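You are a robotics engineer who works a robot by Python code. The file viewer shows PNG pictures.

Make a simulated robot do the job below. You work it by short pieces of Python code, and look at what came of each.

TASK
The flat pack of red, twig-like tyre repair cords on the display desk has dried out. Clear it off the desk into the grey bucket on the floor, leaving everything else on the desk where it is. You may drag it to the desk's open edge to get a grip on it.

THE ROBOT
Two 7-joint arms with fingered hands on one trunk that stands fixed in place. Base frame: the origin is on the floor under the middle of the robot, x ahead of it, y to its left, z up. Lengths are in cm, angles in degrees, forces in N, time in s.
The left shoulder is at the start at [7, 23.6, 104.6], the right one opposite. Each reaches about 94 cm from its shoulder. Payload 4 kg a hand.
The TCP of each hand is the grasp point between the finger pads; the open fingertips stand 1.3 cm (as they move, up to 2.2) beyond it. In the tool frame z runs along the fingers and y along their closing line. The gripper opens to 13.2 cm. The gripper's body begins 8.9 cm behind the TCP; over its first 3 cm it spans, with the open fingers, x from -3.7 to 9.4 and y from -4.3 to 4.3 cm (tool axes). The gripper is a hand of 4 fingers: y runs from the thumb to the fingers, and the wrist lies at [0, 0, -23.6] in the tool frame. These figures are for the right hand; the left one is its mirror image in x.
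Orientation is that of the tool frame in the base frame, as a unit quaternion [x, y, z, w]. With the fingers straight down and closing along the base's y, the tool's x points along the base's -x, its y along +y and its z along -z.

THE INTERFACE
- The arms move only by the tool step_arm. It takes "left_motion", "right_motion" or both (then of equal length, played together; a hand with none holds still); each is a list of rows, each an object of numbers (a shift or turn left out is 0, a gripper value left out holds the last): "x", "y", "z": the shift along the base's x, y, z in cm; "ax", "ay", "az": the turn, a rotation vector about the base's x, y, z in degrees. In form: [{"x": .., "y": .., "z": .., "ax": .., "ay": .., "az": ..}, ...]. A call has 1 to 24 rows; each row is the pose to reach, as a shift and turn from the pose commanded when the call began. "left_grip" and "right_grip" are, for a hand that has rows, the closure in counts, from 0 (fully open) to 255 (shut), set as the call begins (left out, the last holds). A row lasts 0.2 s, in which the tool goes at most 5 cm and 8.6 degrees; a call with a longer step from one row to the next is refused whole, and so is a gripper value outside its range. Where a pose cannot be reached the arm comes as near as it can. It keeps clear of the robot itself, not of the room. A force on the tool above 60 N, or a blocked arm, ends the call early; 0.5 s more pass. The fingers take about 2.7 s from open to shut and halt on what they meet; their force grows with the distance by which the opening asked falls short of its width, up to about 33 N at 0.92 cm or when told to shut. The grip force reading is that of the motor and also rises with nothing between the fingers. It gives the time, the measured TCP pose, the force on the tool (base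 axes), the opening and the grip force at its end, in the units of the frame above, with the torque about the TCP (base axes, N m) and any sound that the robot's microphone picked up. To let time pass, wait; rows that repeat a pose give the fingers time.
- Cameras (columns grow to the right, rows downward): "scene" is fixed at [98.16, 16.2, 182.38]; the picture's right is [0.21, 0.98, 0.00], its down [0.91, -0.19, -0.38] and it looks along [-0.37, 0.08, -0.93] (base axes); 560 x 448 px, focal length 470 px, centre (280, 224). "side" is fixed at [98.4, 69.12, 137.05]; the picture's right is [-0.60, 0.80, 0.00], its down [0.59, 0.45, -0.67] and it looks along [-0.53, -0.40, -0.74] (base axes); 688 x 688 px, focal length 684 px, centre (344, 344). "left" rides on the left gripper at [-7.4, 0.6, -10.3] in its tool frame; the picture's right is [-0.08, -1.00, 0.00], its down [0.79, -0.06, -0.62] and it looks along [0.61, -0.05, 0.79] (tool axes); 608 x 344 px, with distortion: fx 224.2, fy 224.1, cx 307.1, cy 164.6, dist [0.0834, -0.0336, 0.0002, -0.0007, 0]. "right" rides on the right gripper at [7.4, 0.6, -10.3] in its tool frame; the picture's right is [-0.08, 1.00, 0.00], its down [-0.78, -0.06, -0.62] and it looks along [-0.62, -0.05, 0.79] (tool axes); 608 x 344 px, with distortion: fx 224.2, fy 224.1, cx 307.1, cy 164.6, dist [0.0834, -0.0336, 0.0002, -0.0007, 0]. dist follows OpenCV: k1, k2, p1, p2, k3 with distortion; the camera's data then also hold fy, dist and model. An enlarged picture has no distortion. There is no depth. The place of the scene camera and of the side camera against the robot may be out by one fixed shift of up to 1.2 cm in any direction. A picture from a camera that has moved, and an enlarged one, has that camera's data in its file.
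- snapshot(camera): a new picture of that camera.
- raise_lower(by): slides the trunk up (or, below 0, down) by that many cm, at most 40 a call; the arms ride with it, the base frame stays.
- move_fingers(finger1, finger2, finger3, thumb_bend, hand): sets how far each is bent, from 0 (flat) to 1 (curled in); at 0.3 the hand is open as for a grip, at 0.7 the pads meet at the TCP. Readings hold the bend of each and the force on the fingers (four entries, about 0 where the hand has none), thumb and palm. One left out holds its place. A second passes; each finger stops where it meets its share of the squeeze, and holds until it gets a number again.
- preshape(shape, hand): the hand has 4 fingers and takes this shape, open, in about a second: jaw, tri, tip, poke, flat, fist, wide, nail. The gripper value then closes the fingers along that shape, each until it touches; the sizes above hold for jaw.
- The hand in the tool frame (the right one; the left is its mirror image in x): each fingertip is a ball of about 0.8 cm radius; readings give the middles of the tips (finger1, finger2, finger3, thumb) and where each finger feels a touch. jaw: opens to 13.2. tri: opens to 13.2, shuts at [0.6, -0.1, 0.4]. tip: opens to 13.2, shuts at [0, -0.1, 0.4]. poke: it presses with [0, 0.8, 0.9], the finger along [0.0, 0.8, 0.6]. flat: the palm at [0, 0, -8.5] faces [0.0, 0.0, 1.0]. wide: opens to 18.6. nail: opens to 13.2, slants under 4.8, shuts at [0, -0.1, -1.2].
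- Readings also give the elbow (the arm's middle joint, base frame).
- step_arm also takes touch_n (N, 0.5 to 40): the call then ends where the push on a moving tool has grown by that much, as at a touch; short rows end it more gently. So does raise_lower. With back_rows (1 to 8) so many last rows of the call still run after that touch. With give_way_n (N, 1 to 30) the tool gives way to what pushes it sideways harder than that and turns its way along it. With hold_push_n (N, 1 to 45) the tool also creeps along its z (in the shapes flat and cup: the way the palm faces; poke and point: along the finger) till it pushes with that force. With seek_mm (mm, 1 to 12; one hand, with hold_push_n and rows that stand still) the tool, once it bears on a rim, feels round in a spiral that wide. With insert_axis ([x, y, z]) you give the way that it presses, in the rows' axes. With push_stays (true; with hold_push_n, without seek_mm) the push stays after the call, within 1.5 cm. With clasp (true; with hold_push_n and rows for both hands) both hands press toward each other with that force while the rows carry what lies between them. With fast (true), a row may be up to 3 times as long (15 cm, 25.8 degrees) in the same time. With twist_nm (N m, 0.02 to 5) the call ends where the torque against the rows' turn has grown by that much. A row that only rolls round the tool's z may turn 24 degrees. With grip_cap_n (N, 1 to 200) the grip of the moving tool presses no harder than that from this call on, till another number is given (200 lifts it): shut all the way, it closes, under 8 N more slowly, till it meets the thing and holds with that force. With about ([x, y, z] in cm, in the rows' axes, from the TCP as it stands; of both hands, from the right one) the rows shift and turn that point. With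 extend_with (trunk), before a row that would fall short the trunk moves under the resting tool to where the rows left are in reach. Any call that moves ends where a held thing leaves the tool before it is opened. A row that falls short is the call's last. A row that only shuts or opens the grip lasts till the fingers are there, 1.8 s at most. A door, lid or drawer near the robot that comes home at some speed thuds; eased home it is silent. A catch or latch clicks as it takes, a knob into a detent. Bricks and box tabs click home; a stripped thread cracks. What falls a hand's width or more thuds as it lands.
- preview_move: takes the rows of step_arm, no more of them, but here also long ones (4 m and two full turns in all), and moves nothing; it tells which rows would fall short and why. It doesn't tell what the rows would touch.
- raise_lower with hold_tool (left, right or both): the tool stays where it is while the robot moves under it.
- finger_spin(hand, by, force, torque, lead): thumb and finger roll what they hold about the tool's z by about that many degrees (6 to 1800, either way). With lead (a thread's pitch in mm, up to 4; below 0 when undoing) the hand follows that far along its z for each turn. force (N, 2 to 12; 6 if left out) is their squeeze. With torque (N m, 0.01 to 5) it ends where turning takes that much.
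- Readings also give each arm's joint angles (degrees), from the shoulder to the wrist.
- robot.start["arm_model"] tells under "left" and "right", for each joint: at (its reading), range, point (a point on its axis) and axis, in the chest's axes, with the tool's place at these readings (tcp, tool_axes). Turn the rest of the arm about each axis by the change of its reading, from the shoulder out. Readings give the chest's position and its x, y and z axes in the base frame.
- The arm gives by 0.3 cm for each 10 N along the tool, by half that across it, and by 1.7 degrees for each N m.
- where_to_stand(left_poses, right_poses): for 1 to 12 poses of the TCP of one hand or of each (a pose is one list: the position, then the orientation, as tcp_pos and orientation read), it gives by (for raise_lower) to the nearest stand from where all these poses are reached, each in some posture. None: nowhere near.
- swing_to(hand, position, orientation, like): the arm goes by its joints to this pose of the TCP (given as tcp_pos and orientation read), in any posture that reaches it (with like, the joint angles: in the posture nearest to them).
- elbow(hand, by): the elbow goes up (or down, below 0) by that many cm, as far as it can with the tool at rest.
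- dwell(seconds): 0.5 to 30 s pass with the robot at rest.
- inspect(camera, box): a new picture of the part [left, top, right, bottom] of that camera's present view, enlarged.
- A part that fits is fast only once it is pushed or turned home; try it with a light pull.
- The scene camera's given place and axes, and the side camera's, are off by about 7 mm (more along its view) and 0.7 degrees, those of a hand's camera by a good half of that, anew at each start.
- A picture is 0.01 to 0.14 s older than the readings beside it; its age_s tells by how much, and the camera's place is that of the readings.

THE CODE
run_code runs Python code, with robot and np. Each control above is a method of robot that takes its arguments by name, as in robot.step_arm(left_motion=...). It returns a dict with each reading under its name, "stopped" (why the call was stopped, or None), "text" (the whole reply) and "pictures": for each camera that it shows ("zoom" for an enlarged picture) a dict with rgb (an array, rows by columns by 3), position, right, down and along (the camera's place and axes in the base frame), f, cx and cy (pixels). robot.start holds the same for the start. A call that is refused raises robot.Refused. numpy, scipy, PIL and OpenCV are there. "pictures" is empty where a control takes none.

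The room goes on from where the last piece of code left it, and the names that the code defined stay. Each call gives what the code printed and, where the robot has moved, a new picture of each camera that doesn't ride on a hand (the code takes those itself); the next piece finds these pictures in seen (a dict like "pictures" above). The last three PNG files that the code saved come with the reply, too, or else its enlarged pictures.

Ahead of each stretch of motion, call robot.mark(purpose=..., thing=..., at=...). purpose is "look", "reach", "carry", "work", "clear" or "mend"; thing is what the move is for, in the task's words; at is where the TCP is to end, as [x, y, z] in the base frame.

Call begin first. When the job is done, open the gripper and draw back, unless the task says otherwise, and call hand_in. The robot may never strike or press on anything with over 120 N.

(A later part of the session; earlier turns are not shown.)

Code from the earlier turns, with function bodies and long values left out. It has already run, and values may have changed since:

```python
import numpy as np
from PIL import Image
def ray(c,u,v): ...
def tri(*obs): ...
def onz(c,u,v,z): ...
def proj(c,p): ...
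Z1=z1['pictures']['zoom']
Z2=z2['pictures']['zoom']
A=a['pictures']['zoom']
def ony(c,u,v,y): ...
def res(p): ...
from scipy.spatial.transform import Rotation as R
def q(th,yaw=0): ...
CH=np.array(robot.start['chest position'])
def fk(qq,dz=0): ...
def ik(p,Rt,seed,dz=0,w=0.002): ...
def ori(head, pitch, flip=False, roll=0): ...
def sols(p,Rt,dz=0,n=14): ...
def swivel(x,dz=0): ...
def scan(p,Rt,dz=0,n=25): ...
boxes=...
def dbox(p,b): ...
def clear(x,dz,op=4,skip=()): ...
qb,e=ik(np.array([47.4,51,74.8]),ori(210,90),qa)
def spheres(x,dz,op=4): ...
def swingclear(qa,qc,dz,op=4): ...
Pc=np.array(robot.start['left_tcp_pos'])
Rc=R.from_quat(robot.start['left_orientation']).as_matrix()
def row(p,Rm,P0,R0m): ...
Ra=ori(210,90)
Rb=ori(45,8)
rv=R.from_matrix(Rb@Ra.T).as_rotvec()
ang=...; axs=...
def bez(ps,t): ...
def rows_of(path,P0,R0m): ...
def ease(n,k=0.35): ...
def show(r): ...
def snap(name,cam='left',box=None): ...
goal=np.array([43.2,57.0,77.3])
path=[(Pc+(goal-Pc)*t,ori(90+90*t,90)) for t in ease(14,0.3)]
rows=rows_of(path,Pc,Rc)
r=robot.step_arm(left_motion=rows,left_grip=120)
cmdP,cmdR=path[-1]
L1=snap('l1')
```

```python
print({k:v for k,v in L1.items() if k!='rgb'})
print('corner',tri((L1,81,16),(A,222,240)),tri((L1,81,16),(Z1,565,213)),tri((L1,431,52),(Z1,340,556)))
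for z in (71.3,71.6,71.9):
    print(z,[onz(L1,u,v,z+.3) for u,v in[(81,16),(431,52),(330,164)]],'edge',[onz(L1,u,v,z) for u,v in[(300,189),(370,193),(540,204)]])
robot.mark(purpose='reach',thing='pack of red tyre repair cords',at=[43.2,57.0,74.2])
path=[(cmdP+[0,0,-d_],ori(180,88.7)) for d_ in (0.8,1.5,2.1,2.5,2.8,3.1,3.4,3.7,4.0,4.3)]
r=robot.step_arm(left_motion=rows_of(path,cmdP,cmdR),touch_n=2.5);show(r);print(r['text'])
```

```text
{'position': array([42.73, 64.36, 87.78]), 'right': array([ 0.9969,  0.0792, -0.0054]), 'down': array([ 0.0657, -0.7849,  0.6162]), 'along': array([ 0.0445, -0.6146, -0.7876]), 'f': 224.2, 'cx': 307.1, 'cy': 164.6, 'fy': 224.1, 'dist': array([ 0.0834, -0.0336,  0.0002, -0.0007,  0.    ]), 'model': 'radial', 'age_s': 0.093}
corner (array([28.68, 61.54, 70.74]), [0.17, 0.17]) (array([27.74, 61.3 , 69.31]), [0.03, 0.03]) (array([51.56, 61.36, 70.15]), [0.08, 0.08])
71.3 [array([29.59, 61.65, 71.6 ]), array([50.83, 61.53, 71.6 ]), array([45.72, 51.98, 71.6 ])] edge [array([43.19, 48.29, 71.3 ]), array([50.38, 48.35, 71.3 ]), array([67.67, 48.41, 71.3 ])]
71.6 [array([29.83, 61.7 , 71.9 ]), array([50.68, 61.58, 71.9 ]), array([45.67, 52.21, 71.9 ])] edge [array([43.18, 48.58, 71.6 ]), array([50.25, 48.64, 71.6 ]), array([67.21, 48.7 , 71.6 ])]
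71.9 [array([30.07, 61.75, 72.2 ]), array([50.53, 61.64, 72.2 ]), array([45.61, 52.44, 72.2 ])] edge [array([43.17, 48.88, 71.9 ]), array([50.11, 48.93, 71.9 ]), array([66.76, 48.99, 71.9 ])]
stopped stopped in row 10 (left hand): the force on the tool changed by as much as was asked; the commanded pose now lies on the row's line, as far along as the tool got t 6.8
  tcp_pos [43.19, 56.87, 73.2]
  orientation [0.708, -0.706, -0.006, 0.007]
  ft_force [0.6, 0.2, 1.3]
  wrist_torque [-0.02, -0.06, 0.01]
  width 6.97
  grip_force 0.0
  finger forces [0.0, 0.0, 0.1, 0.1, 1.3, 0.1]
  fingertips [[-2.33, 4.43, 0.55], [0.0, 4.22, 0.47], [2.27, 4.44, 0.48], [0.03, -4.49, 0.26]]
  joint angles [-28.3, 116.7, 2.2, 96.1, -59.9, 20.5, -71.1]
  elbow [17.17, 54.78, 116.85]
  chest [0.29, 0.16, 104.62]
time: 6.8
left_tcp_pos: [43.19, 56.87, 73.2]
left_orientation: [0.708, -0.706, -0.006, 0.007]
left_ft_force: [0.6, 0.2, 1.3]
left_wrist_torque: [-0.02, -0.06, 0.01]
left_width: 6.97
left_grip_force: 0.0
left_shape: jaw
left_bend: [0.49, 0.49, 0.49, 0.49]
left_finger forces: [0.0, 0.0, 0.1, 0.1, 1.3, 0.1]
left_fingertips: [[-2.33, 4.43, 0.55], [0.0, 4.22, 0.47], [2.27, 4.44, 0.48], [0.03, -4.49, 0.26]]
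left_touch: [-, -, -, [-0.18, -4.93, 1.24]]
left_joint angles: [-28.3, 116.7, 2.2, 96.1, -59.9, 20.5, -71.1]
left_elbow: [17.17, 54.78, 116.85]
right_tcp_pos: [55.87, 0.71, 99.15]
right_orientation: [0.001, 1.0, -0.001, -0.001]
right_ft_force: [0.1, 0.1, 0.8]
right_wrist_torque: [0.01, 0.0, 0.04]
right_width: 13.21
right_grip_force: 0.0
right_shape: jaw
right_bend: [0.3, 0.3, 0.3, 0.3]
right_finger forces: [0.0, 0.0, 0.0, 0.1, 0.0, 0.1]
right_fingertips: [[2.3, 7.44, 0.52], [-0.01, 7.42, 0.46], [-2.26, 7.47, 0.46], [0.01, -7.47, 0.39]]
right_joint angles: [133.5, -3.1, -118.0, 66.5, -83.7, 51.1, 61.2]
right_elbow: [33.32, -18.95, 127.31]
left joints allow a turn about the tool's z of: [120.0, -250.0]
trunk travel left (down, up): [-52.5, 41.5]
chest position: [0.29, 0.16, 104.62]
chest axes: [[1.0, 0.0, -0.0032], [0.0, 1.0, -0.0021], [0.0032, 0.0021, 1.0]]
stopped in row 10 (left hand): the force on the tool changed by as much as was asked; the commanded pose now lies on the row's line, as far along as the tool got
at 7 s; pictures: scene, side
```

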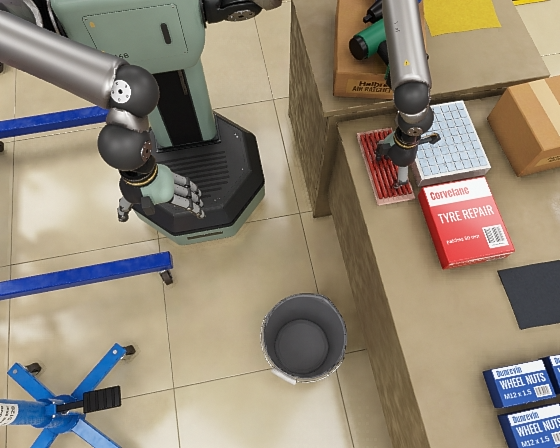

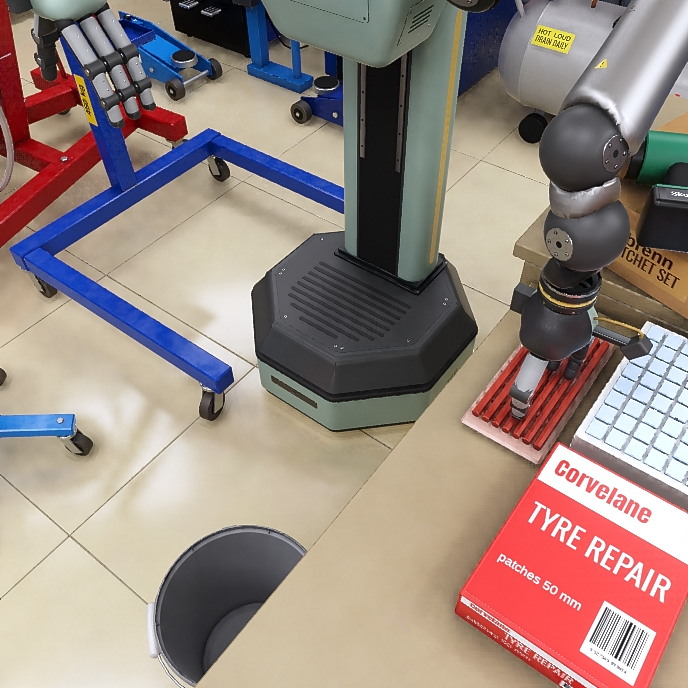

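```python
L2=snap('l2')
cmdP=np.array([43.2,56.95,73.15]);cmdR=ori(180,88.7)
robot.mark(purpose='work',thing='pack of red tyre repair cords',at=[48.9,51.8,73.0])
path=[(cmdP,ori(180,89.7))]*3+[(cmdP+[0.12*d_,-d_,0],ori(180,89.7)) for d_ in (0.2,0.6,1.1,1.6,2.1,2.5)]
r=robot.step_arm(left_motion=rows_of(path,cmdP,cmdR),hold_push_n=6);show(r);print(r.get('left_touch'))
cmdP,cmdR=path[-1]
L3=snap('l3')
s1=snap('s1','side',[420,270,660,510])
```

```text
stopped None t 9.0
  tcp_pos [43.38, 54.53, 73.16]
  orientation [-0.706, 0.708, 0.003, -0.004]
  ft_force [-0.7, 1.5, 5.3]
  wrist_torque [0.02, 0.18, -0.06]
  width 7.01
  grip_force 0.0
  finger forces [1.7, 1.7, 1.5, 0.1, 0.5, 0.0]
  fingertips [[-2.33, 4.43, 0.55], [0.0, 4.22, 0.47], [2.27, 4.44, 0.48], [0.03, -4.49, 0.26]]
  joint angles [-28.5, 117.0, 3.9, 99.9, -59.7, 18.8, -67.3]
  elbow [17.21, 54.37, 117.13]
  chest [0.26, 0.13, 104.62]
[[-2.24, 4.38, 1.43], [0.07, 4.54, 1.41], [2.28, 4.39, 1.48], [-0.06, -5.02, 1.29]]
at 9 s; pictures: scene, side, l2.png, l3.png, s1.png
```

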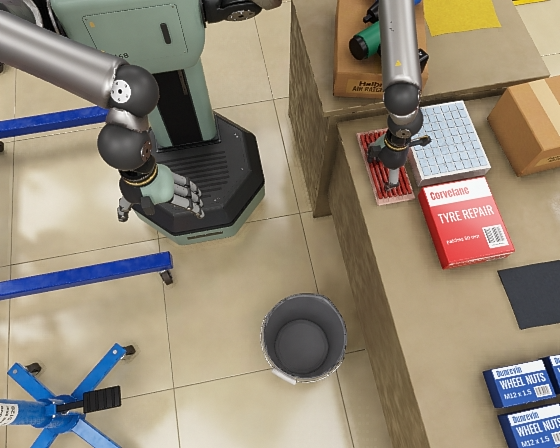

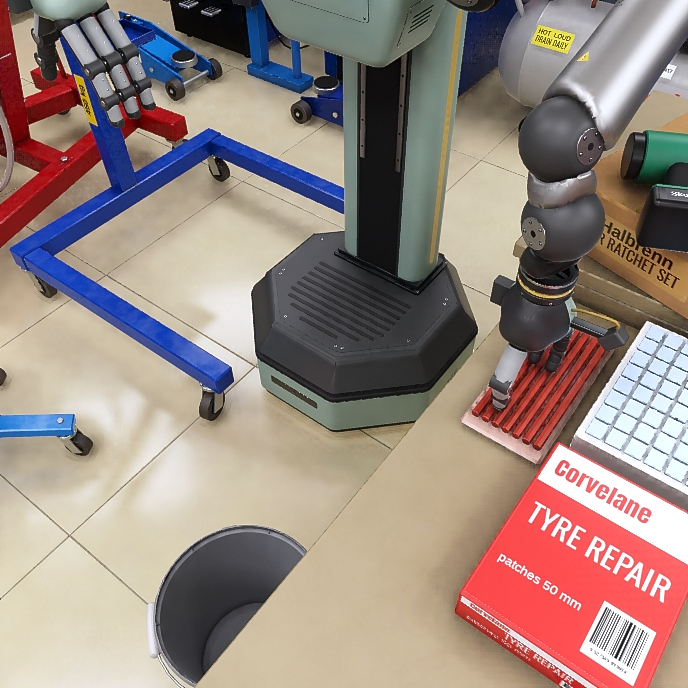

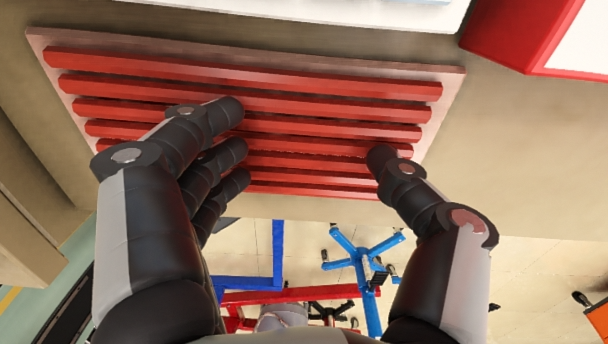

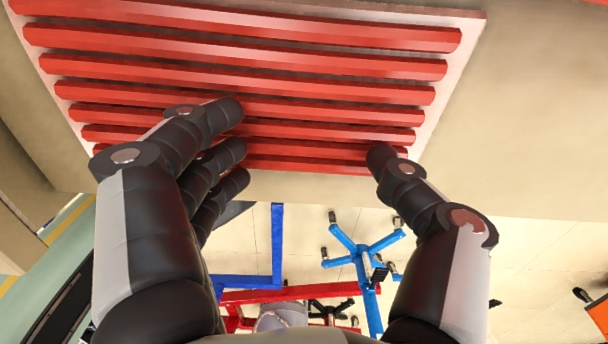

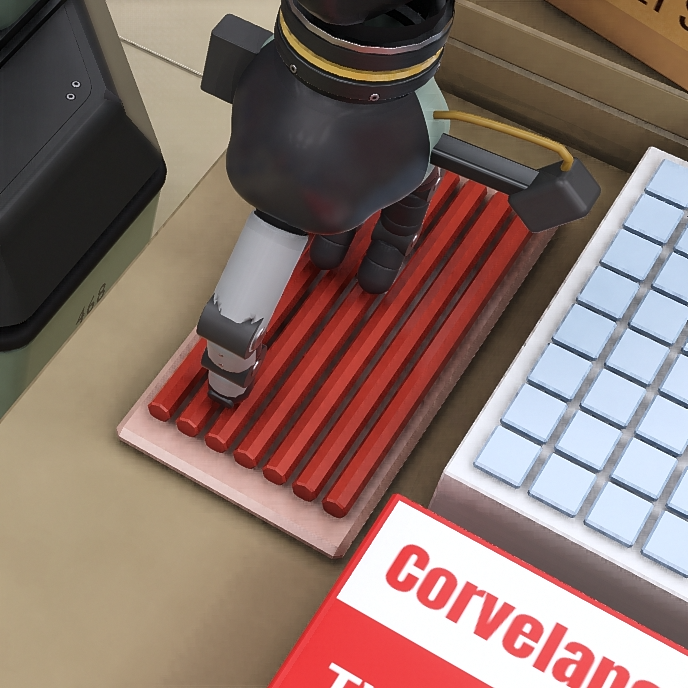

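```python
s2=snap('s2','side',[475,320,595,440])
s3=snap('s3','side',[20,10,170,140])
s4=snap('s4','scene',[105,160,215,240])
print(r['text'])
```

```text
time: 9.0
left_tcp_pos: [43.38, 54.53, 73.16]
left_orientation: [-0.706, 0.708, 0.003, -0.004]
left_ft_force: [-0.7, 1.5, 5.3]
left_wrist_torque: [0.02, 0.18, -0.06]
left_width: 7.01
left_grip_force: 0.0
left_shape: jaw
left_bend: [0.49, 0.49, 0.49, 0.49]
left_finger forces: [1.7, 1.7, 1.5, 0.1, 0.5, 0.0]
left_fingertips: [[-2.33, 4.43, 0.55], [0.0, 4.22, 0.47], [2.27, 4.44, 0.48], [0.03, -4.49, 0.26]]
left_touch: [[-2.24, 4.38, 1.43], [0.07, 4.54, 1.41], [2.28, 4.39, 1.48], [-0.06, -5.02, 1.29]]
left_joint angles: [-28.5, 117.0, 3.9, 99.9, -59.7, 18.8, -67.3]
left_elbow: [17.21, 54.37, 117.13]
right_tcp_pos: [55.86, 0.69, 99.16]
right_orientation: [0.001, 1.0, -0.001, -0.001]
right_ft_force: [0.1, -0.3, 0.6]
right_wrist_torque: [0.0, 0.01, 0.0]
right_width: 13.21
right_grip_force: 0.1
right_shape: jaw
right_bend: [0.3, 0.3, 0.3, 0.3]
right_finger forces: [0.1, 0.0, 0.0, 0.0, 0.0, 0.0]
right_fingertips: [[2.3, 7.44, 0.52], [-0.01, 7.42, 0.46], [-2.26, 7.47, 0.46], [0.01, -7.47, 0.39]]
right_joint angles: [133.5, -3.1, -118.0, 66.5, -83.7, 51.1, 61.2]
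right_elbow: [33.32, -18.95, 127.31]
left joints allow a turn about the tool's z of: [120.0, -240.0]
trunk travel left (down, up): [-52.5, 41.5]
chest position: [0.26, 0.13, 104.62]
chest axes: [[1.0, 0.0, -0.0029], [0.0, 1.0, -0.0018], [0.0029, 0.0018, 1.0]]
at 9 s; pictures: s2.png, s3.png, s4.png
```

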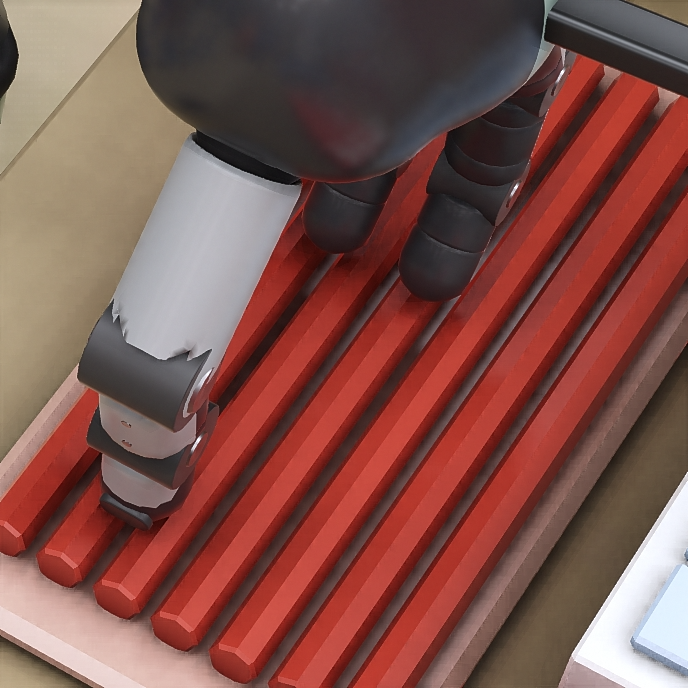

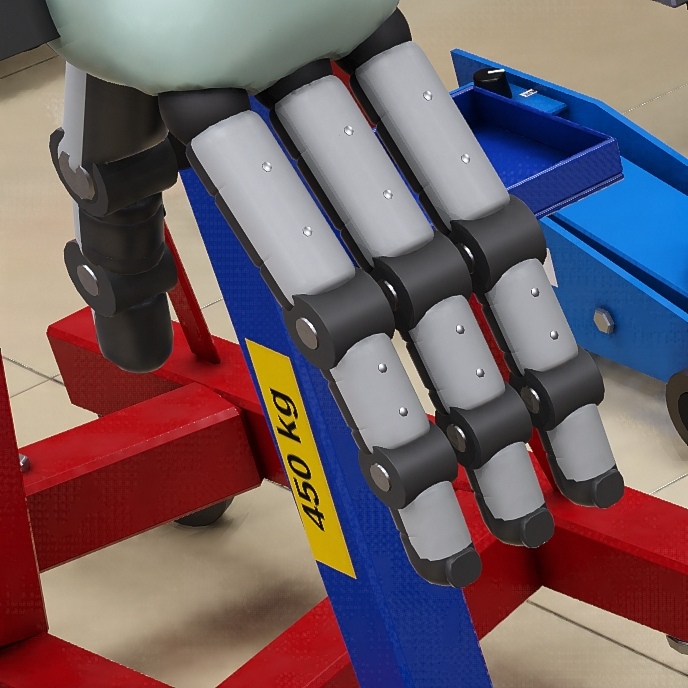

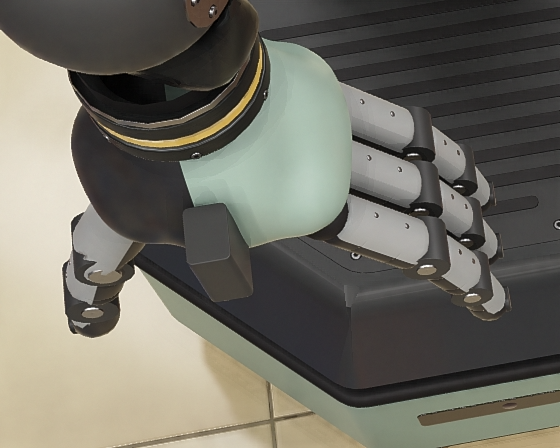

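```python
cmdP=np.array([43.5,54.45,73.1]);cmdR=ori(180,89.7)
robot.mark(purpose='mend',thing='pack of red tyre repair cords',at=[41.2,57.0,73.1])
pts=[(43.5,54.5,74.0),(43.3,54.7,74.6),(42.9,55.2,74.8),(42.3,55.8,74.8),(41.8,56.4,74.8),(41.4,56.8,74.7),(41.2,57,74.4),(41.2,57,73.9)]
path=[(np.array(p),ori(180,89.4)) for p in pts]
r=robot.step_arm(left_motion=rows_of(path,cmdP,cmdR),left_grip=0);show(r);cmdP,cmdR=path[-1]
path=[(cmdP+[0,0,-d_],cmdR) for d_ in (0.3,0.55,0.8,1.0,1.2,1.4)]
r=robot.step_arm(left_motion=rows_of(path,cmdP,cmdR),touch_n=3);show(r);print(r.get('left_touch'))
L4=snap('l4')
```

```text
stopped None t 10.9
  tcp_pos [41.07, 57.0, 73.67]
  orientation [-0.706, 0.708, 0.003, -0.005]
  ft_force [-0.9, 0.1, -0.3]
  wrist_torque [-0.01, 0.0, -0.03]
  width 13.12
  grip_force 0.1
  finger forces [0.1, 0.1, 0.0, 0.0, 0.0, 0.1]
  fingertips [[-2.33, 7.41, 0.46], [0.02, 7.53, 0.52], [2.29, 7.32, 0.52], [0.0, -7.57, 0.36]]
  joint angles [-19.7, 114.1, -3.5, 99.8, -62.3, 18.4, -72.3]
  elbow [14.81, 55.24, 116.58]
  chest [0.3, 0.18, 104.62]
stopped stopped in row 6 (left hand): the force on the tool changed by as much as was asked; the commanded pose now lies on the row's line, as far along as the tool got t 12.5
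  tcp_pos [41.19, 56.95, 73.1]
  orientation [-0.706, 0.708, 0.002, -0.004]
  ft_force [-0.9, 0.6, 2.0]
  wrist_torque [-0.04, -0.09, 0.0]
  width 13.12
  grip_force 0.1
  finger forces [0.0, 0.0, 0.0, 0.1, 1.0, 0.0]
  fingertips [[-2.33, 7.41, 0.46], [0.02, 7.53, 0.52], [2.29, 7.32, 0.52], [0.0, -7.57, 0.36]]
  joint angles [-20.9, 113.8, -3.1, 99.6, -61.4, 17.8, -72.1]
  elbow [15.01, 55.32, 116.52]
  chest [0.28, 0.16, 104.61]
[None, None, None, [-0.11, -7.59, 1.23]]
at 13 s; pictures: scene, side, l4.png
```

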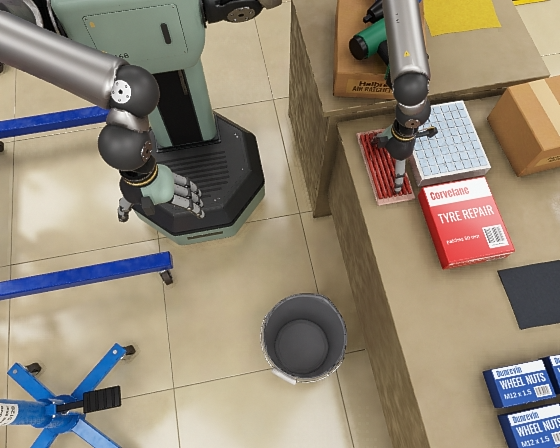

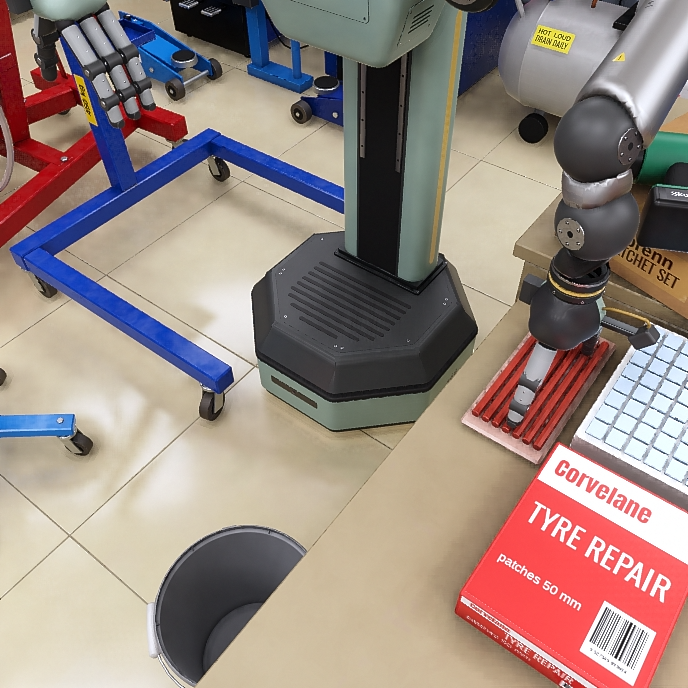

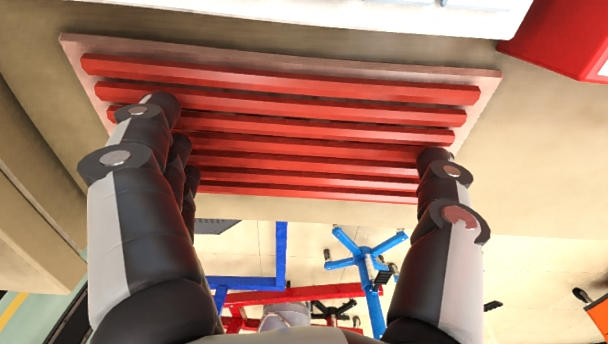

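```python
cmdP=np.array([41.2,57.0,73.0]);cmdR=ori(180,89.4)
robot.mark(purpose='work',thing='pack of red tyre repair cords',at=[47.1,50.8,73.0])
path=[(cmdP,ori(180,89.6))]*2+[(cmdP+[0.15*d_,-d_,0],ori(180,89.6)) for d_ in (0.2,0.6,1.1,1.6,2.0)]
r=robot.step_arm(left_motion=rows_of(path,cmdP,cmdR),hold_push_n=8);show(r);print(r.get('left_touch'))
cmdP,cmdR=path[-1]
L5=snap('l5')
s1=snap('s1','side',[420,270,660,510])
```

```text
stopped None t 14.4
  tcp_pos [41.42, 55.12, 73.03]
  orientation [-0.707, 0.707, 0.003, -0.002]
  ft_force [0.3, 3.6, 7.8]
  wrist_torque [0.04, 0.01, 0.02]
  width 13.2
  grip_force 0.1
  finger forces [1.2, 1.1, 1.2, 0.0, 3.7, 0.0]
  fingertips [[-2.33, 7.41, 0.46], [0.02, 7.53, 0.52], [2.29, 7.32, 0.52], [0.04, -7.61, 0.42]]
  joint angles [-22.0, 114.1, -1.2, 102.5, -61.2, 16.4, -68.8]
  elbow [15.04, 55.41, 116.46]
  chest [0.23, 0.13, 104.62]
[[-2.37, 7.38, 1.19], [0.04, 7.44, 1.2], [2.26, 7.36, 1.21], [0.01, -7.59, 1.01]]
at 14 s; pictures: scene, side, l5.png, s1.png
```

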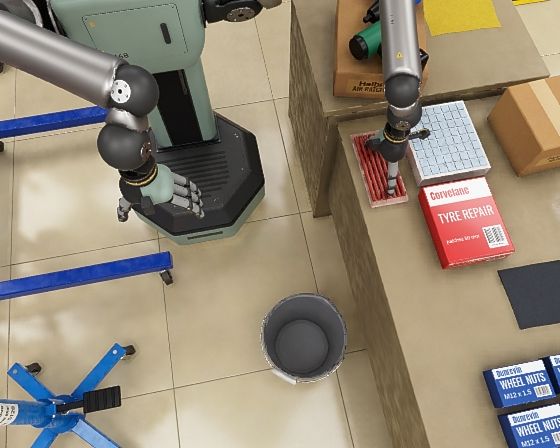

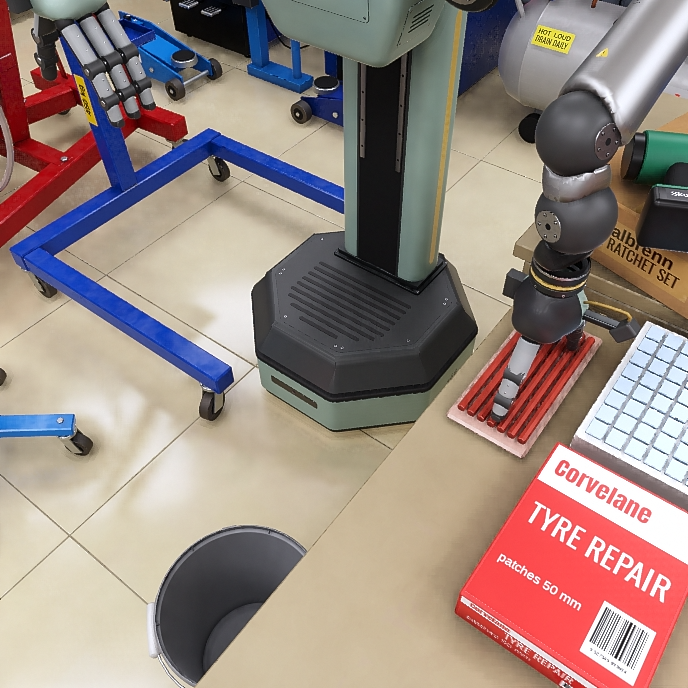

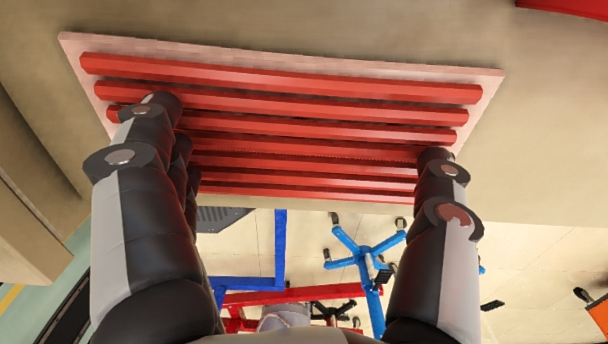

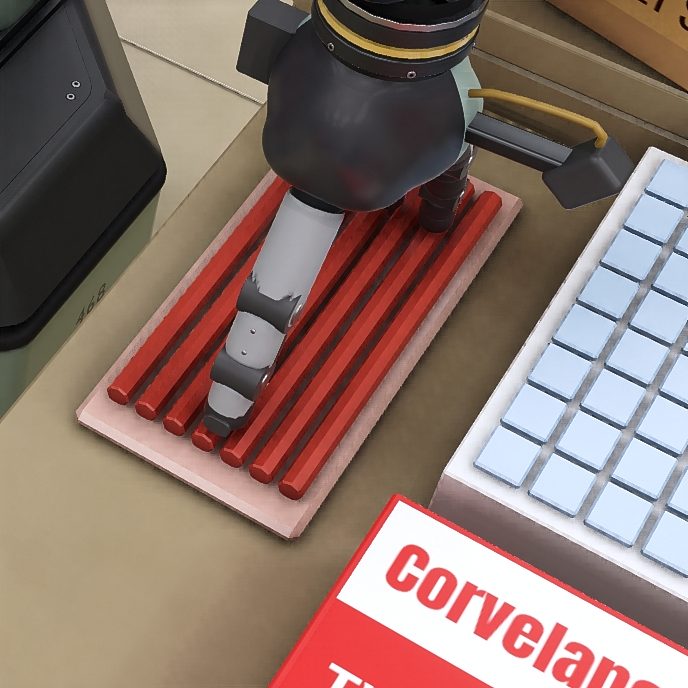

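```python
c1,c2=onz(L5,58,32,70.9),onz(L5,504,68,70.9);u_=(c2-c1)/np.linalg.norm(c2-c1)
cen=(c1+c2)/2+5.0*np.array([u_[1],-u_[0],0]);print(c1,c2,cen,np.degrees(np.arctan2(u_[1],u_[0])))
print('edge',[onz(L5,u,v,70.6) for u,v in[(300,212),(400,214),(560,224)]])
off=np.array(r['left_tcp_pos'])[:2]-cen[:2];print('off',off)
endc=np.array([46.8,49.8]);path=[]
for t in ease(14,0.6):
    ph=30*t;c_=cen[:2]+(endc-cen[:2])*t;Rz=R.from_euler('z',ph,degrees=True).as_matrix()[:2,:2]
    path.append((np.r_[c_+Rz@off+(cmdP[:2]-np.array(r['left_tcp_pos'])[:2]),cmdP[2]],ori(180+ph,89.6)))
print(path[-1][0])
assert abs(cen[0]-40.4)<1 and abs(cen[1]-54.6)<0.7
rows=rows_of(path,cmdP,cmdR)
robot.mark(purpose='work',thing='pack of red tyre repair cords',at=path[-1][0].round(1).tolist())
r=robot.step_arm(left_motion=rows,hold_push_n=7);show(r);print(r.get('left_touch'))
cmdP,cmdR=path[-1]
L6=snap('l6')
s1=snap('s1','side',[380,270,640,530]);s2=snap('s2','scene',[310,110,450,222])
```

```text
[29.7  59.65 70.9 ] [51.08 59.77 70.9 ] [40.41806317 54.71007875 70.9       ] 0.3215819150691709
edge [array([41.56, 47.48, 70.6 ]), array([49.95, 48.01, 70.6 ]), array([63.3 , 48.09, 70.6 ])]
off [1.00193683 0.40992125]
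[47.54274213 50.53597063 73.        ]
stopped None t 17.7
  tcp_pos [47.48, 50.56, 72.88]
  orientation [0.866, -0.5, -0.002, 0.003]
  ft_force [-0.8, 0.4, 5.1]
  wrist_torque [0.01, 0.02, -0.05]
  width 13.11
  grip_force 0.0
  finger forces [1.0, 0.9, 0.8, 0.0, 2.6, 0.0]
  fingertips [[-2.33, 7.41, 0.46], [0.02, 7.53, 0.52], [2.29, 7.32, 0.52], [0.0, -7.63, 0.35]]
  joint angles [-40.2, 121.1, 16.2, 98.0, -59.1, 19.4, -31.4]
  elbow [21.49, 52.79, 116.78]
  chest [0.25, 0.11, 104.62]
[[-2.22, 7.4, 1.28], [0.0, 7.36, 1.23], [2.3, 7.43, 1.24], [-0.05, -7.6, 1.05]]
at 18 s; pictures: scene, side, l6.png, s1.png, s2.png
```

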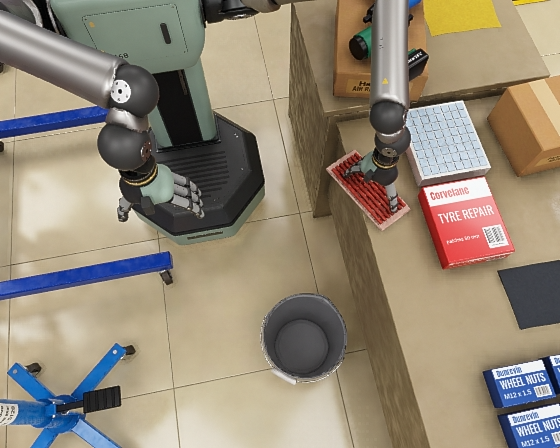

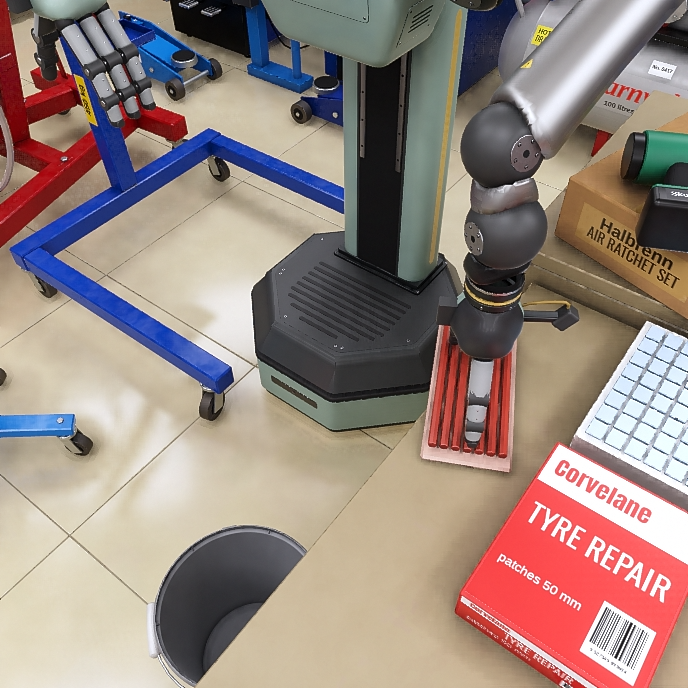

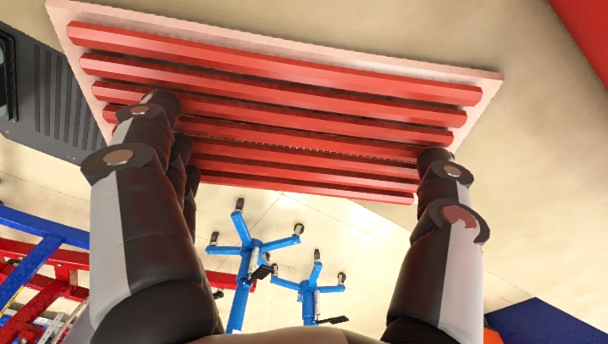

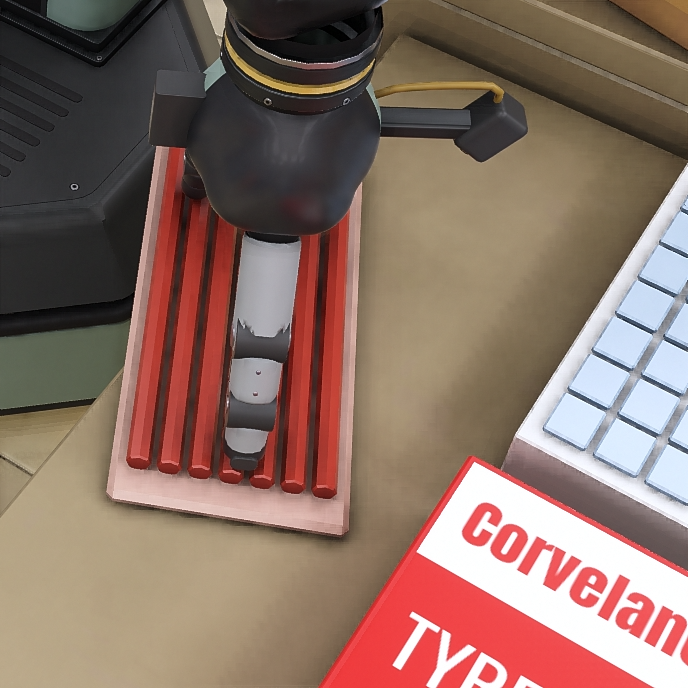

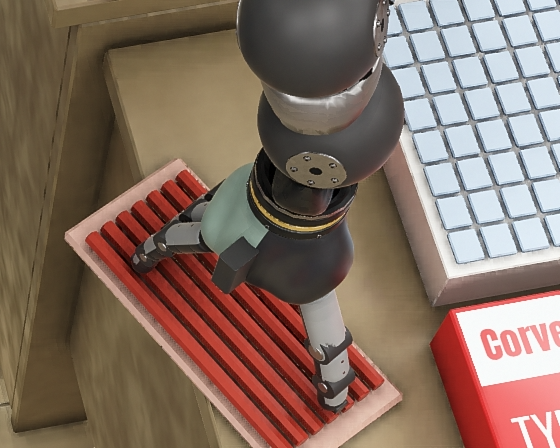

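```python
zc=70.9
print('scene',[onz(s2,u,v,zc) for u,v in[(180,158),(65,235),(402,396)]],'edge',[onz(s2,u,v,70.6) for u,v in[(106,53),(141,176),(218,440)]])
print('side',[onz(s1,u,v,zc) for u,v in[(107,496),(347,534)]],'edge',[onz(s1,u,v,70.6) for u,v in[(120,372),(0,515),(405,38)]])
print('hand',[onz(L6,u,v,zc) for u,v in[(44,3),(503,72)]],'edge',[onz(L6,u,v,70.6) for u,v in[(108,148),(20,22)]])
# same corners at the start, for the bias of the fixed cameras
print('start scene',[onz(Z2,u,v,zc) for u,v in[(285,120),(358,348)]],'side',[onz(Z1,u,v,zc) for u,v in[(565,213),(340,556)]],'hand',[onz(L4,u,v,zc) for u,v in[(58,33),(502,70)]])
Pm=np.array(r['left_tcp_pos']);Rm=R.from_quat(r['left_orientation']).as_matrix()
for o1,o2 in (((152,140),(228,292)),((157,72),(228,262))):
    p,e=tri((s1,*o1),(s2,*o2));print('side box',p,e,(Rm.T@(p-Pm)).round(1))
```

```text
scene [array([35.94, 50.31, 70.9 ]), array([40.14, 41.13, 70.9 ]), array([56.19, 59.69, 70.9 ])] edge [array([26.42, 47.56, 70.6 ]), array([36.6, 47.4, 70.6]), array([56.61, 47.22, 70.6 ])]
side [array([59.39, 50.47, 70.9 ]), array([54.87, 59.55, 70.9 ])] edge [array([53.3 , 47.27, 70.6 ]), array([62.77, 47.26, 70.6 ]), array([25.31, 47.49, 70.6 ])]
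hand [array([34.25, 49.46, 70.9 ]), array([53.49, 59.17, 70.9 ])] edge [array([37.41, 42.17, 70.6 ]), array([33.03, 47.76, 70.6 ])]
start scene [array([31.15, 62.22, 70.9 ]), array([53.58, 61.59, 70.9 ])] side [array([29.41, 61.51, 70.9 ]), array([52.1 , 61.53, 70.9 ])] hand [array([29.05, 61.52, 70.9 ]), array([50.86, 61.58, 70.9 ])]
side box [52.62 46.62 84.62] [0.28, 0.28] [  6.   -2.4 -11.8]
side box [52.22 46.18 87.8 ] [0.32, 0.32] [  6.2  -1.8 -14.9]
at 18 s; pictures: none, as the robot has not moved
```

```python
def spheres(x,dz,op=4):
    P,Rm,J=fk(x,dz);S=[]
    for t in np.linspace(0,1,6):S.append(('upper',J[1]+(J[3]-J[1])*t,6.5))
    for t in np.linspace(0,1,7):S.append(('fore',J[3]+(J[4]-J[3])*t,5.5-t))
    S+=[('wrist',J[5],4.5),('wrist',J[6],4.5),('palm',P+Rm@[0,0,-12],5.0),('cam',P+Rm@[-7.4,.6,-10.8],2.5),('sbox',P+Rm@[5,0,-13.3],2.6)]
    for v in ([2.3,op,.6],[-2.3,op,.6],[0,-op,.6],[2.3,op+1,-3],[-2.3,op+1,-3],[0,-op-1,-3]):S.append(('fing',P+Rm@v,1.2))
    return S
boxes['desk']=([25.5,47.4,68.2],[160,130,70.7]);boxes['desk2']=([-80,43.5,0],[26.1,130,76.5]);boxes.pop('pack',None)
PC=np.array([46.1,50.0,71.2]);PR=R.from_euler('z',26.7,degrees=True).as_matrix()
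def dpack(p): return np.linalg.norm(np.maximum(0,np.abs(PR.T@(p-PC))-[11.1,5.05,0.65]))
def clear(x,dz,op=4,skip=()):
    S=spheres(x,dz,op)
    a_=min((round(float(dbox(p,b)-r_),1),n,k) for n,p,r_ in S for k,b in boxes.items() if k not in skip)
    return a_,min((round(float(dpack(p)-r_),1),n) for n,p,r_ in S)
cmdP=np.array([47.53,50.54,72.85]);cmdR=ori(210,89.6)
qnow=np.array(r['left_joint angles'])
Rb=ori(50,4);grasp=np.array([40.2,45.0,71.25])
rv=R.from_matrix(Rb@cmdR.T).as_rotvec();ang=np.linalg.norm(rv);axs=rv/ang
if axs[2]<0: axs=-axs;ang=2*np.pi-ang
print(np.degrees(ang))
def mk(ctrl,ts): return [(bez(ctrl,t),R.from_rotvec(axs*ang*t).as_matrix()@cmdR) for t in ts]
for dz in (20,):
 for c1_,c2_,pre in (((51,40,93),(50,33,84),(38,37,73.0)),((52,42,93),(50,34,86),(39,37,73.5)),((50,38,93),(52,30,82),(40,36,72.5)),((50,42,93),(44,34,88),(36,38,73.0))):
  ctrl=[cmdP+[0,0,dz],c1_,c2_,pre]
  path=mk(ctrl,np.arange(1,23)/22)+[(np.array([*(grasp[:2]+np.array(pre)[:2])/2,71.4]),Rb),(grasp,Rb)]
  print(ctrl[1:],robot.preview_move(left_motion=rows_of(path,cmdP+[0,0,dz],cmdR))['text'].split('\n')[0])
  x=qnow.copy();cs=[]
  for p,Rm in path:
    x,e=ik(p,Rm,x,dz);cs.append(clear(x,dz))
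  print('   ',min(c_[0] for c_ in cs[:-1]),min(c_[1] for c_ in cs),cs[-1],x.round(0))
```

```text
194.64000191097824
[(51, 40, 93), (50, 33, 84), (38, 37, 73.0)] every row is in reach
    (3.7, 'fore', 'cap') (2.0, 'fing') ((1.2, 'fing', 'desk'), (2.1, 'fing')) [-21. -13.  12.  86.  37.  22.  10.]
[(52, 42, 93), (50, 34, 86), (39, 37, 73.5)] every row is in reach
    (3.2, 'fore', 'cap') (2.0, 'fing') ((1.2, 'fing', 'desk'), (2.1, 'fing')) [-21. -13.  12.  86.  37.  22.  10.]
[(50, 38, 93), (52, 30, 82), (40, 36, 72.5)] every row is in reach
    (3.8, 'fore', 'cap') (2.0, 'fing') ((1.2, 'fing', 'desk'), (2.1, 'fing')) [-21. -12.  11.  86.  38.  22.  11.]
[(50, 42, 93), (44, 34, 88), (36, 38, 73.0)] every row is in reach
    (3.8, 'fore', 'cap') (1.5, 'fing') ((1.2, 'fing', 'desk'), (2.1, 'fing')) [-21. -13.  13.  86.  36.  22.   9.]
at 18 s; pictures: scene, side
```

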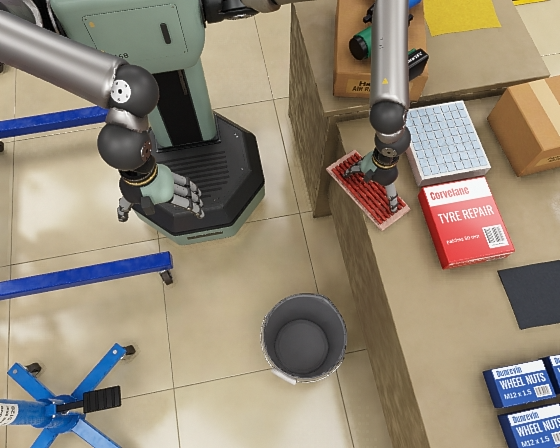

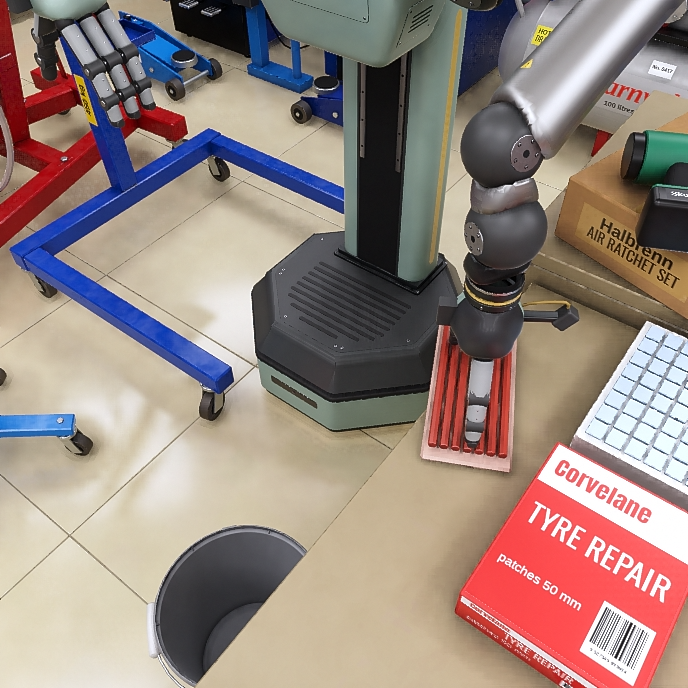

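```python
robot.mark(purpose='reach',thing='overhanging corner of the pack of red tyre repair cords',at=[40.2,45.0,71.25])
r=robot.raise_lower(by=20);show(r)
dz=r['chest position'][2]-CH[2]
cmdP=np.array(r['left_tcp_pos']);cmdR=R.from_quat(r['left_orientation']).as_matrix()
s1=snap('s1','side',[380,270,640,530])
ctrl=[cmdP,(50,38,93),(52,30,82),(39.2,35.5,72.5)]
rv=R.from_matrix(Rb@cmdR.T).as_rotvec();ang=np.linalg.norm(rv);axs=rv/ang
if axs[2]<0: axs=-axs;ang=2*np.pi-ang
full=mk(ctrl,np.arange(1,25)/24)
# worst case over the elbow places that the robot might pick
for n_ in (9,11,13,15,17,19,21,23):
    p,Rm=full[n_];res_=[]
    for sd in ([-30,120,0,110,-20,0,10],[-10,90,-40,120,20,-20,10],[-20,55,-40,110,60,-20,0],[-40,60,0,120,20,-20,0],[-35,25,-10,100,40,0,10],[-25,-10,10,90,20,10,10]):
        x,e=ik(p,Rm,np.array(sd,float),dz)
        if e<0.5: res_.append((clear(x,dz)[0],fk(x,dz)[2][3].round(0).tolist()))
    print(n_,p.round(0),min(res_))
```

```text
stopped None t 20.8
  tcp_pos [47.5, 50.59, 92.5]
  orientation [0.866, -0.499, -0.003, 0.004]
  ft_force [0.5, -0.7, -0.3]
  wrist_torque [-0.01, 0.03, 0.0]
  width 13.16
  grip_force 0.0
  finger forces [0.0, 0.0, 0.1, 0.1, 0.0, 0.1]
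  fingertips [[-2.33, 7.41, 0.46], [0.02, 7.53, 0.52], [2.29, 7.32, 0.52], [0.06, -7.53, 0.41]]
  joint angles [-40.2, 121.1, 16.1, 98.1, -59.1, 19.4, -31.2]
  elbow [21.41, 52.77, 136.8]
  chest [0.43, 0.24, 124.2]
9 [49. 38. 88.] ((8.6, 'fore', 'cap'), [-2.0, 53.0, 108.0])
11 [49. 36. 86.] ((3.8, 'fore', 'cap'), [-6.0, 47.0, 102.0])
13 [49. 35. 84.] ((3.0, 'fore', 'cap'), [5.0, 55.0, 110.0])
15 [48. 34. 82.] ((3.6, 'upper', 'body'), [2.0, 50.0, 102.0])
17 [46. 34. 80.] ((4.4, 'upper', 'body'), [0.0, 44.0, 97.0])
19 [44. 34. 77.] ((6.5, 'upper', 'rbox'), [-0.0, 37.0, 93.0])
21 [42. 34. 75.] ((10.8, 'upper', 'rbox'), [-0.0, 31.0, 91.0])
23 [39. 36. 72.] ((10.1, 'fing', 'desk'), [-4.0, 12.0, 93.0])
at 21 s; pictures: scene, side, s1.png
```

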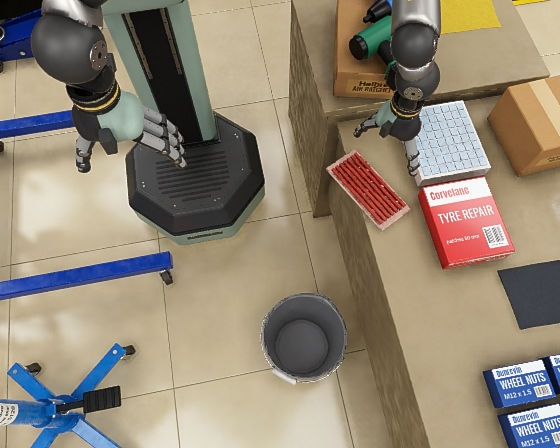

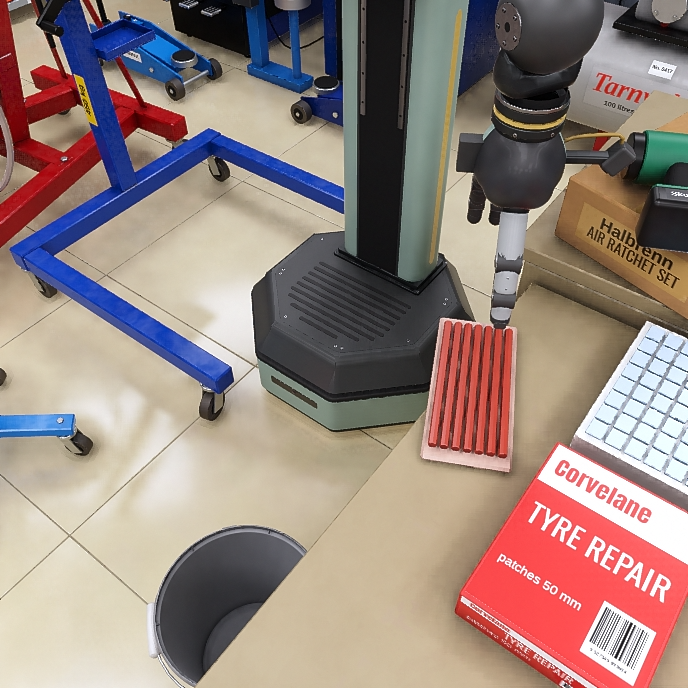

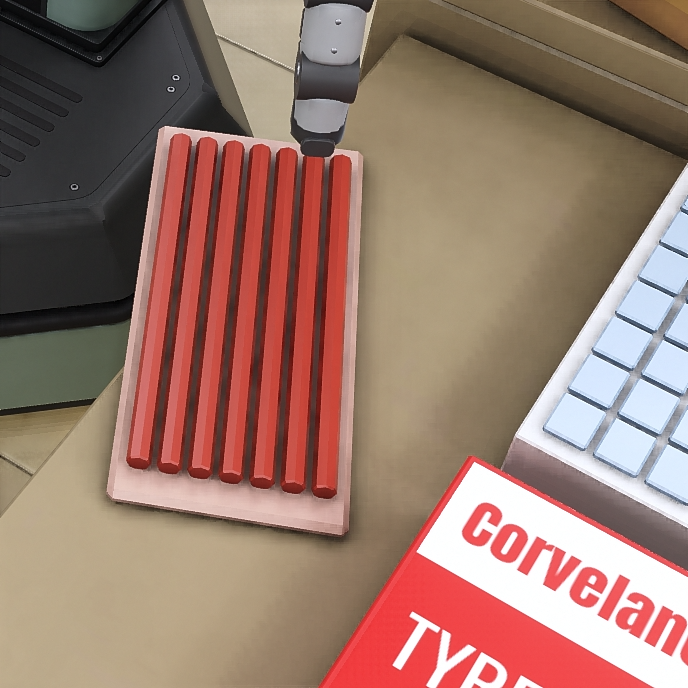

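```python
rows=rows_of(full,cmdP,cmdR)
pv=robot.preview_move(left_motion=rows)['text'];print(pv)
assert pv.startswith('every row')
robot.mark(purpose='reach',thing='overhanging corner of the pack of red tyre repair cords',at=[40.2,45.0,71.25])
r=robot.step_arm(left_motion=rows,left_grip=125);show(r)
cmdP,cmdR=full[-1]
L7=snap('l7')
s1=snap('s1','side',[340,230,640,530])
```

```text
every row is in reach
left fingertips at the last pose, as now bent (base frame): [[41.6, 34.7, 80.1], [39.8, 36.2, 80.1], [38.1, 37.7, 80.1], [39.0, 35.3, 65.2]]
stopped None t 26.6
  tcp_pos [39.28, 35.33, 72.79]
  orientation [0.249, 0.687, 0.641, 0.232]
  ft_force [0.6, -0.1, 0.3]
  wrist_torque [0.01, 0.01, 0.0]
  width 6.8
  grip_force 0.0
  finger forces [0.0, 0.0, 0.0, 0.1, 0.0, 0.0]
  fingertips [[-2.35, 4.22, 0.47], [0.01, 4.21, 0.56], [2.33, 4.05, 0.41], [0.02, -4.33, 0.41]]
  joint angles [-21.7, -4.8, -17.1, 85.0, 68.8, 15.6, 18.5]
  elbow [-3.27, 19.52, 91.33]
  chest [0.29, -0.03, 124.53]
at 27 s; pictures: scene, side, l7.png, s1.png
```

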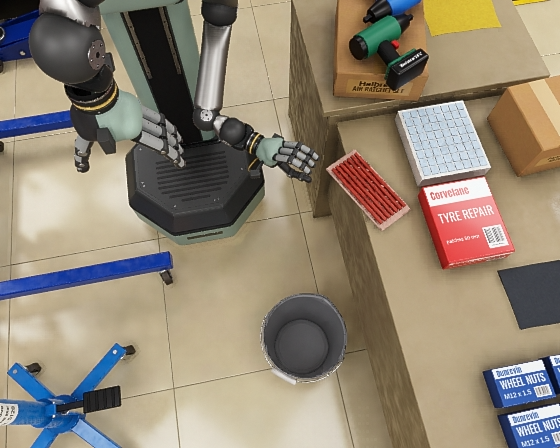

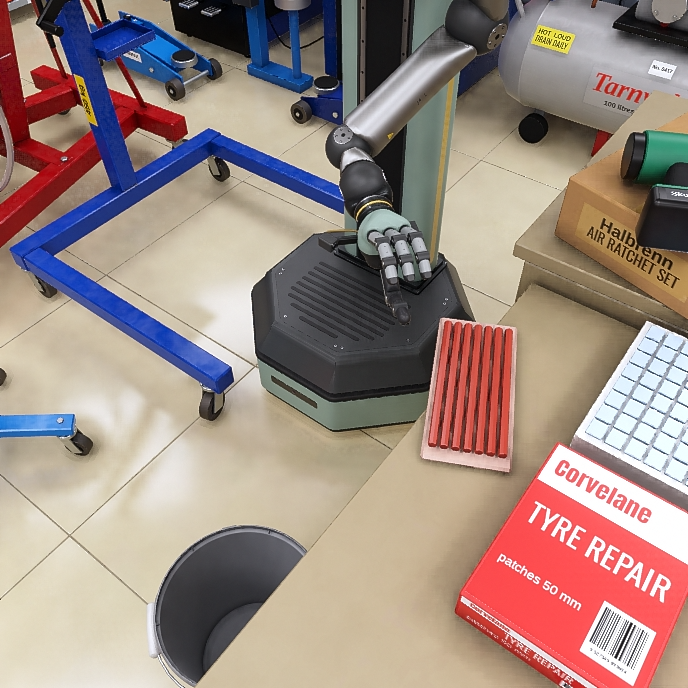

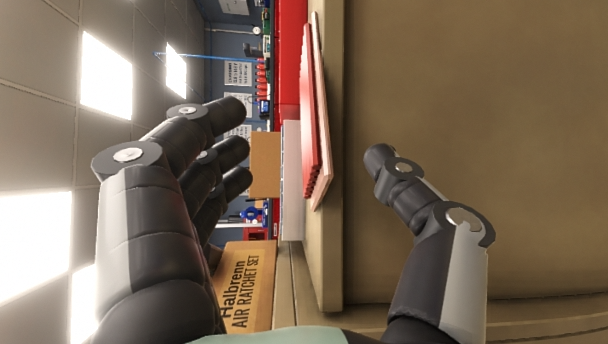

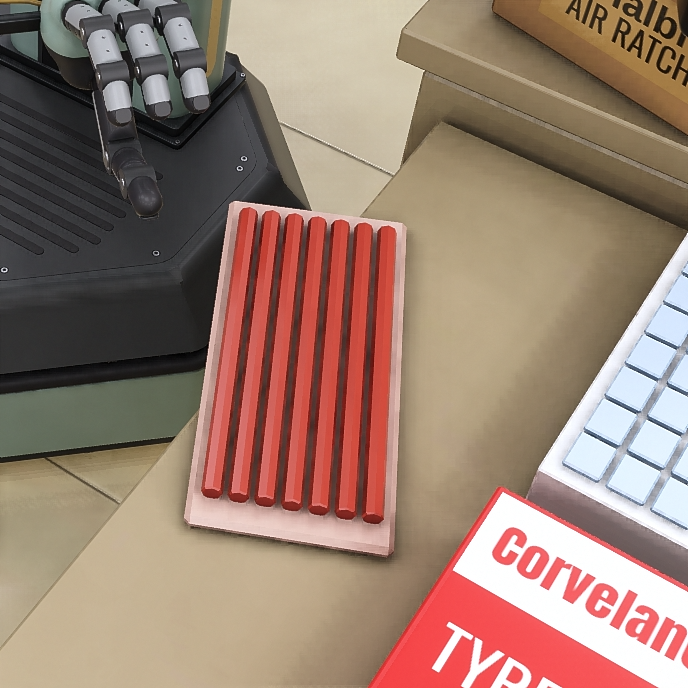

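```python
for nm,p in {'NR bottom':(38.4,40.55,70.6),'NL':(34,49.5,70.6),'FR':(58.2,50.45,70.6),'desk corner top':(25.6,47.45,70.6),'desk corner low':(25.6,47.45,68.3)}.items(): print(nm,proj(L7,p).round(0))
print('NR',tri((L7,332,176),(s1,230,204)),'NL',tri((L7,314,210),(s1,406,225)),'FR',tri((L7,316,13),(s1,185,522)))
print('thumb by side cam',proj(s1,np.array(r['left_tcp_pos'])+R.from_quat(r['left_orientation']).apply(r['left_fingertips'][3])))
print('desk edge',ony(L7,322,312,47.45),ony(L7,342,311,47.45),ony(L7,344,100,47.45))
zz=snap('zz','left',[250,120,390,240])
```

```text
NR bottom [327. 172.]
NL [312. 209.]
FR [314.  11.]
desk corner top [314. 291.]
desk corner low [335. 291.]
NR (array([38.3 , 40.33, 70.08]), [0.26, 0.26]) NL (array([33.91, 49.56, 70.3 ]), [0.13, 0.13]) FR (array([58.56, 50.52, 70.18]), [0.44, 0.44])
thumb by side cam [152.26901256 194.15097   ]
desk edge [23.48 47.45 69.69] [23.49 47.45 67.51] [46.53 47.45 67.43]
at 27 s; pictures: zz.png
```

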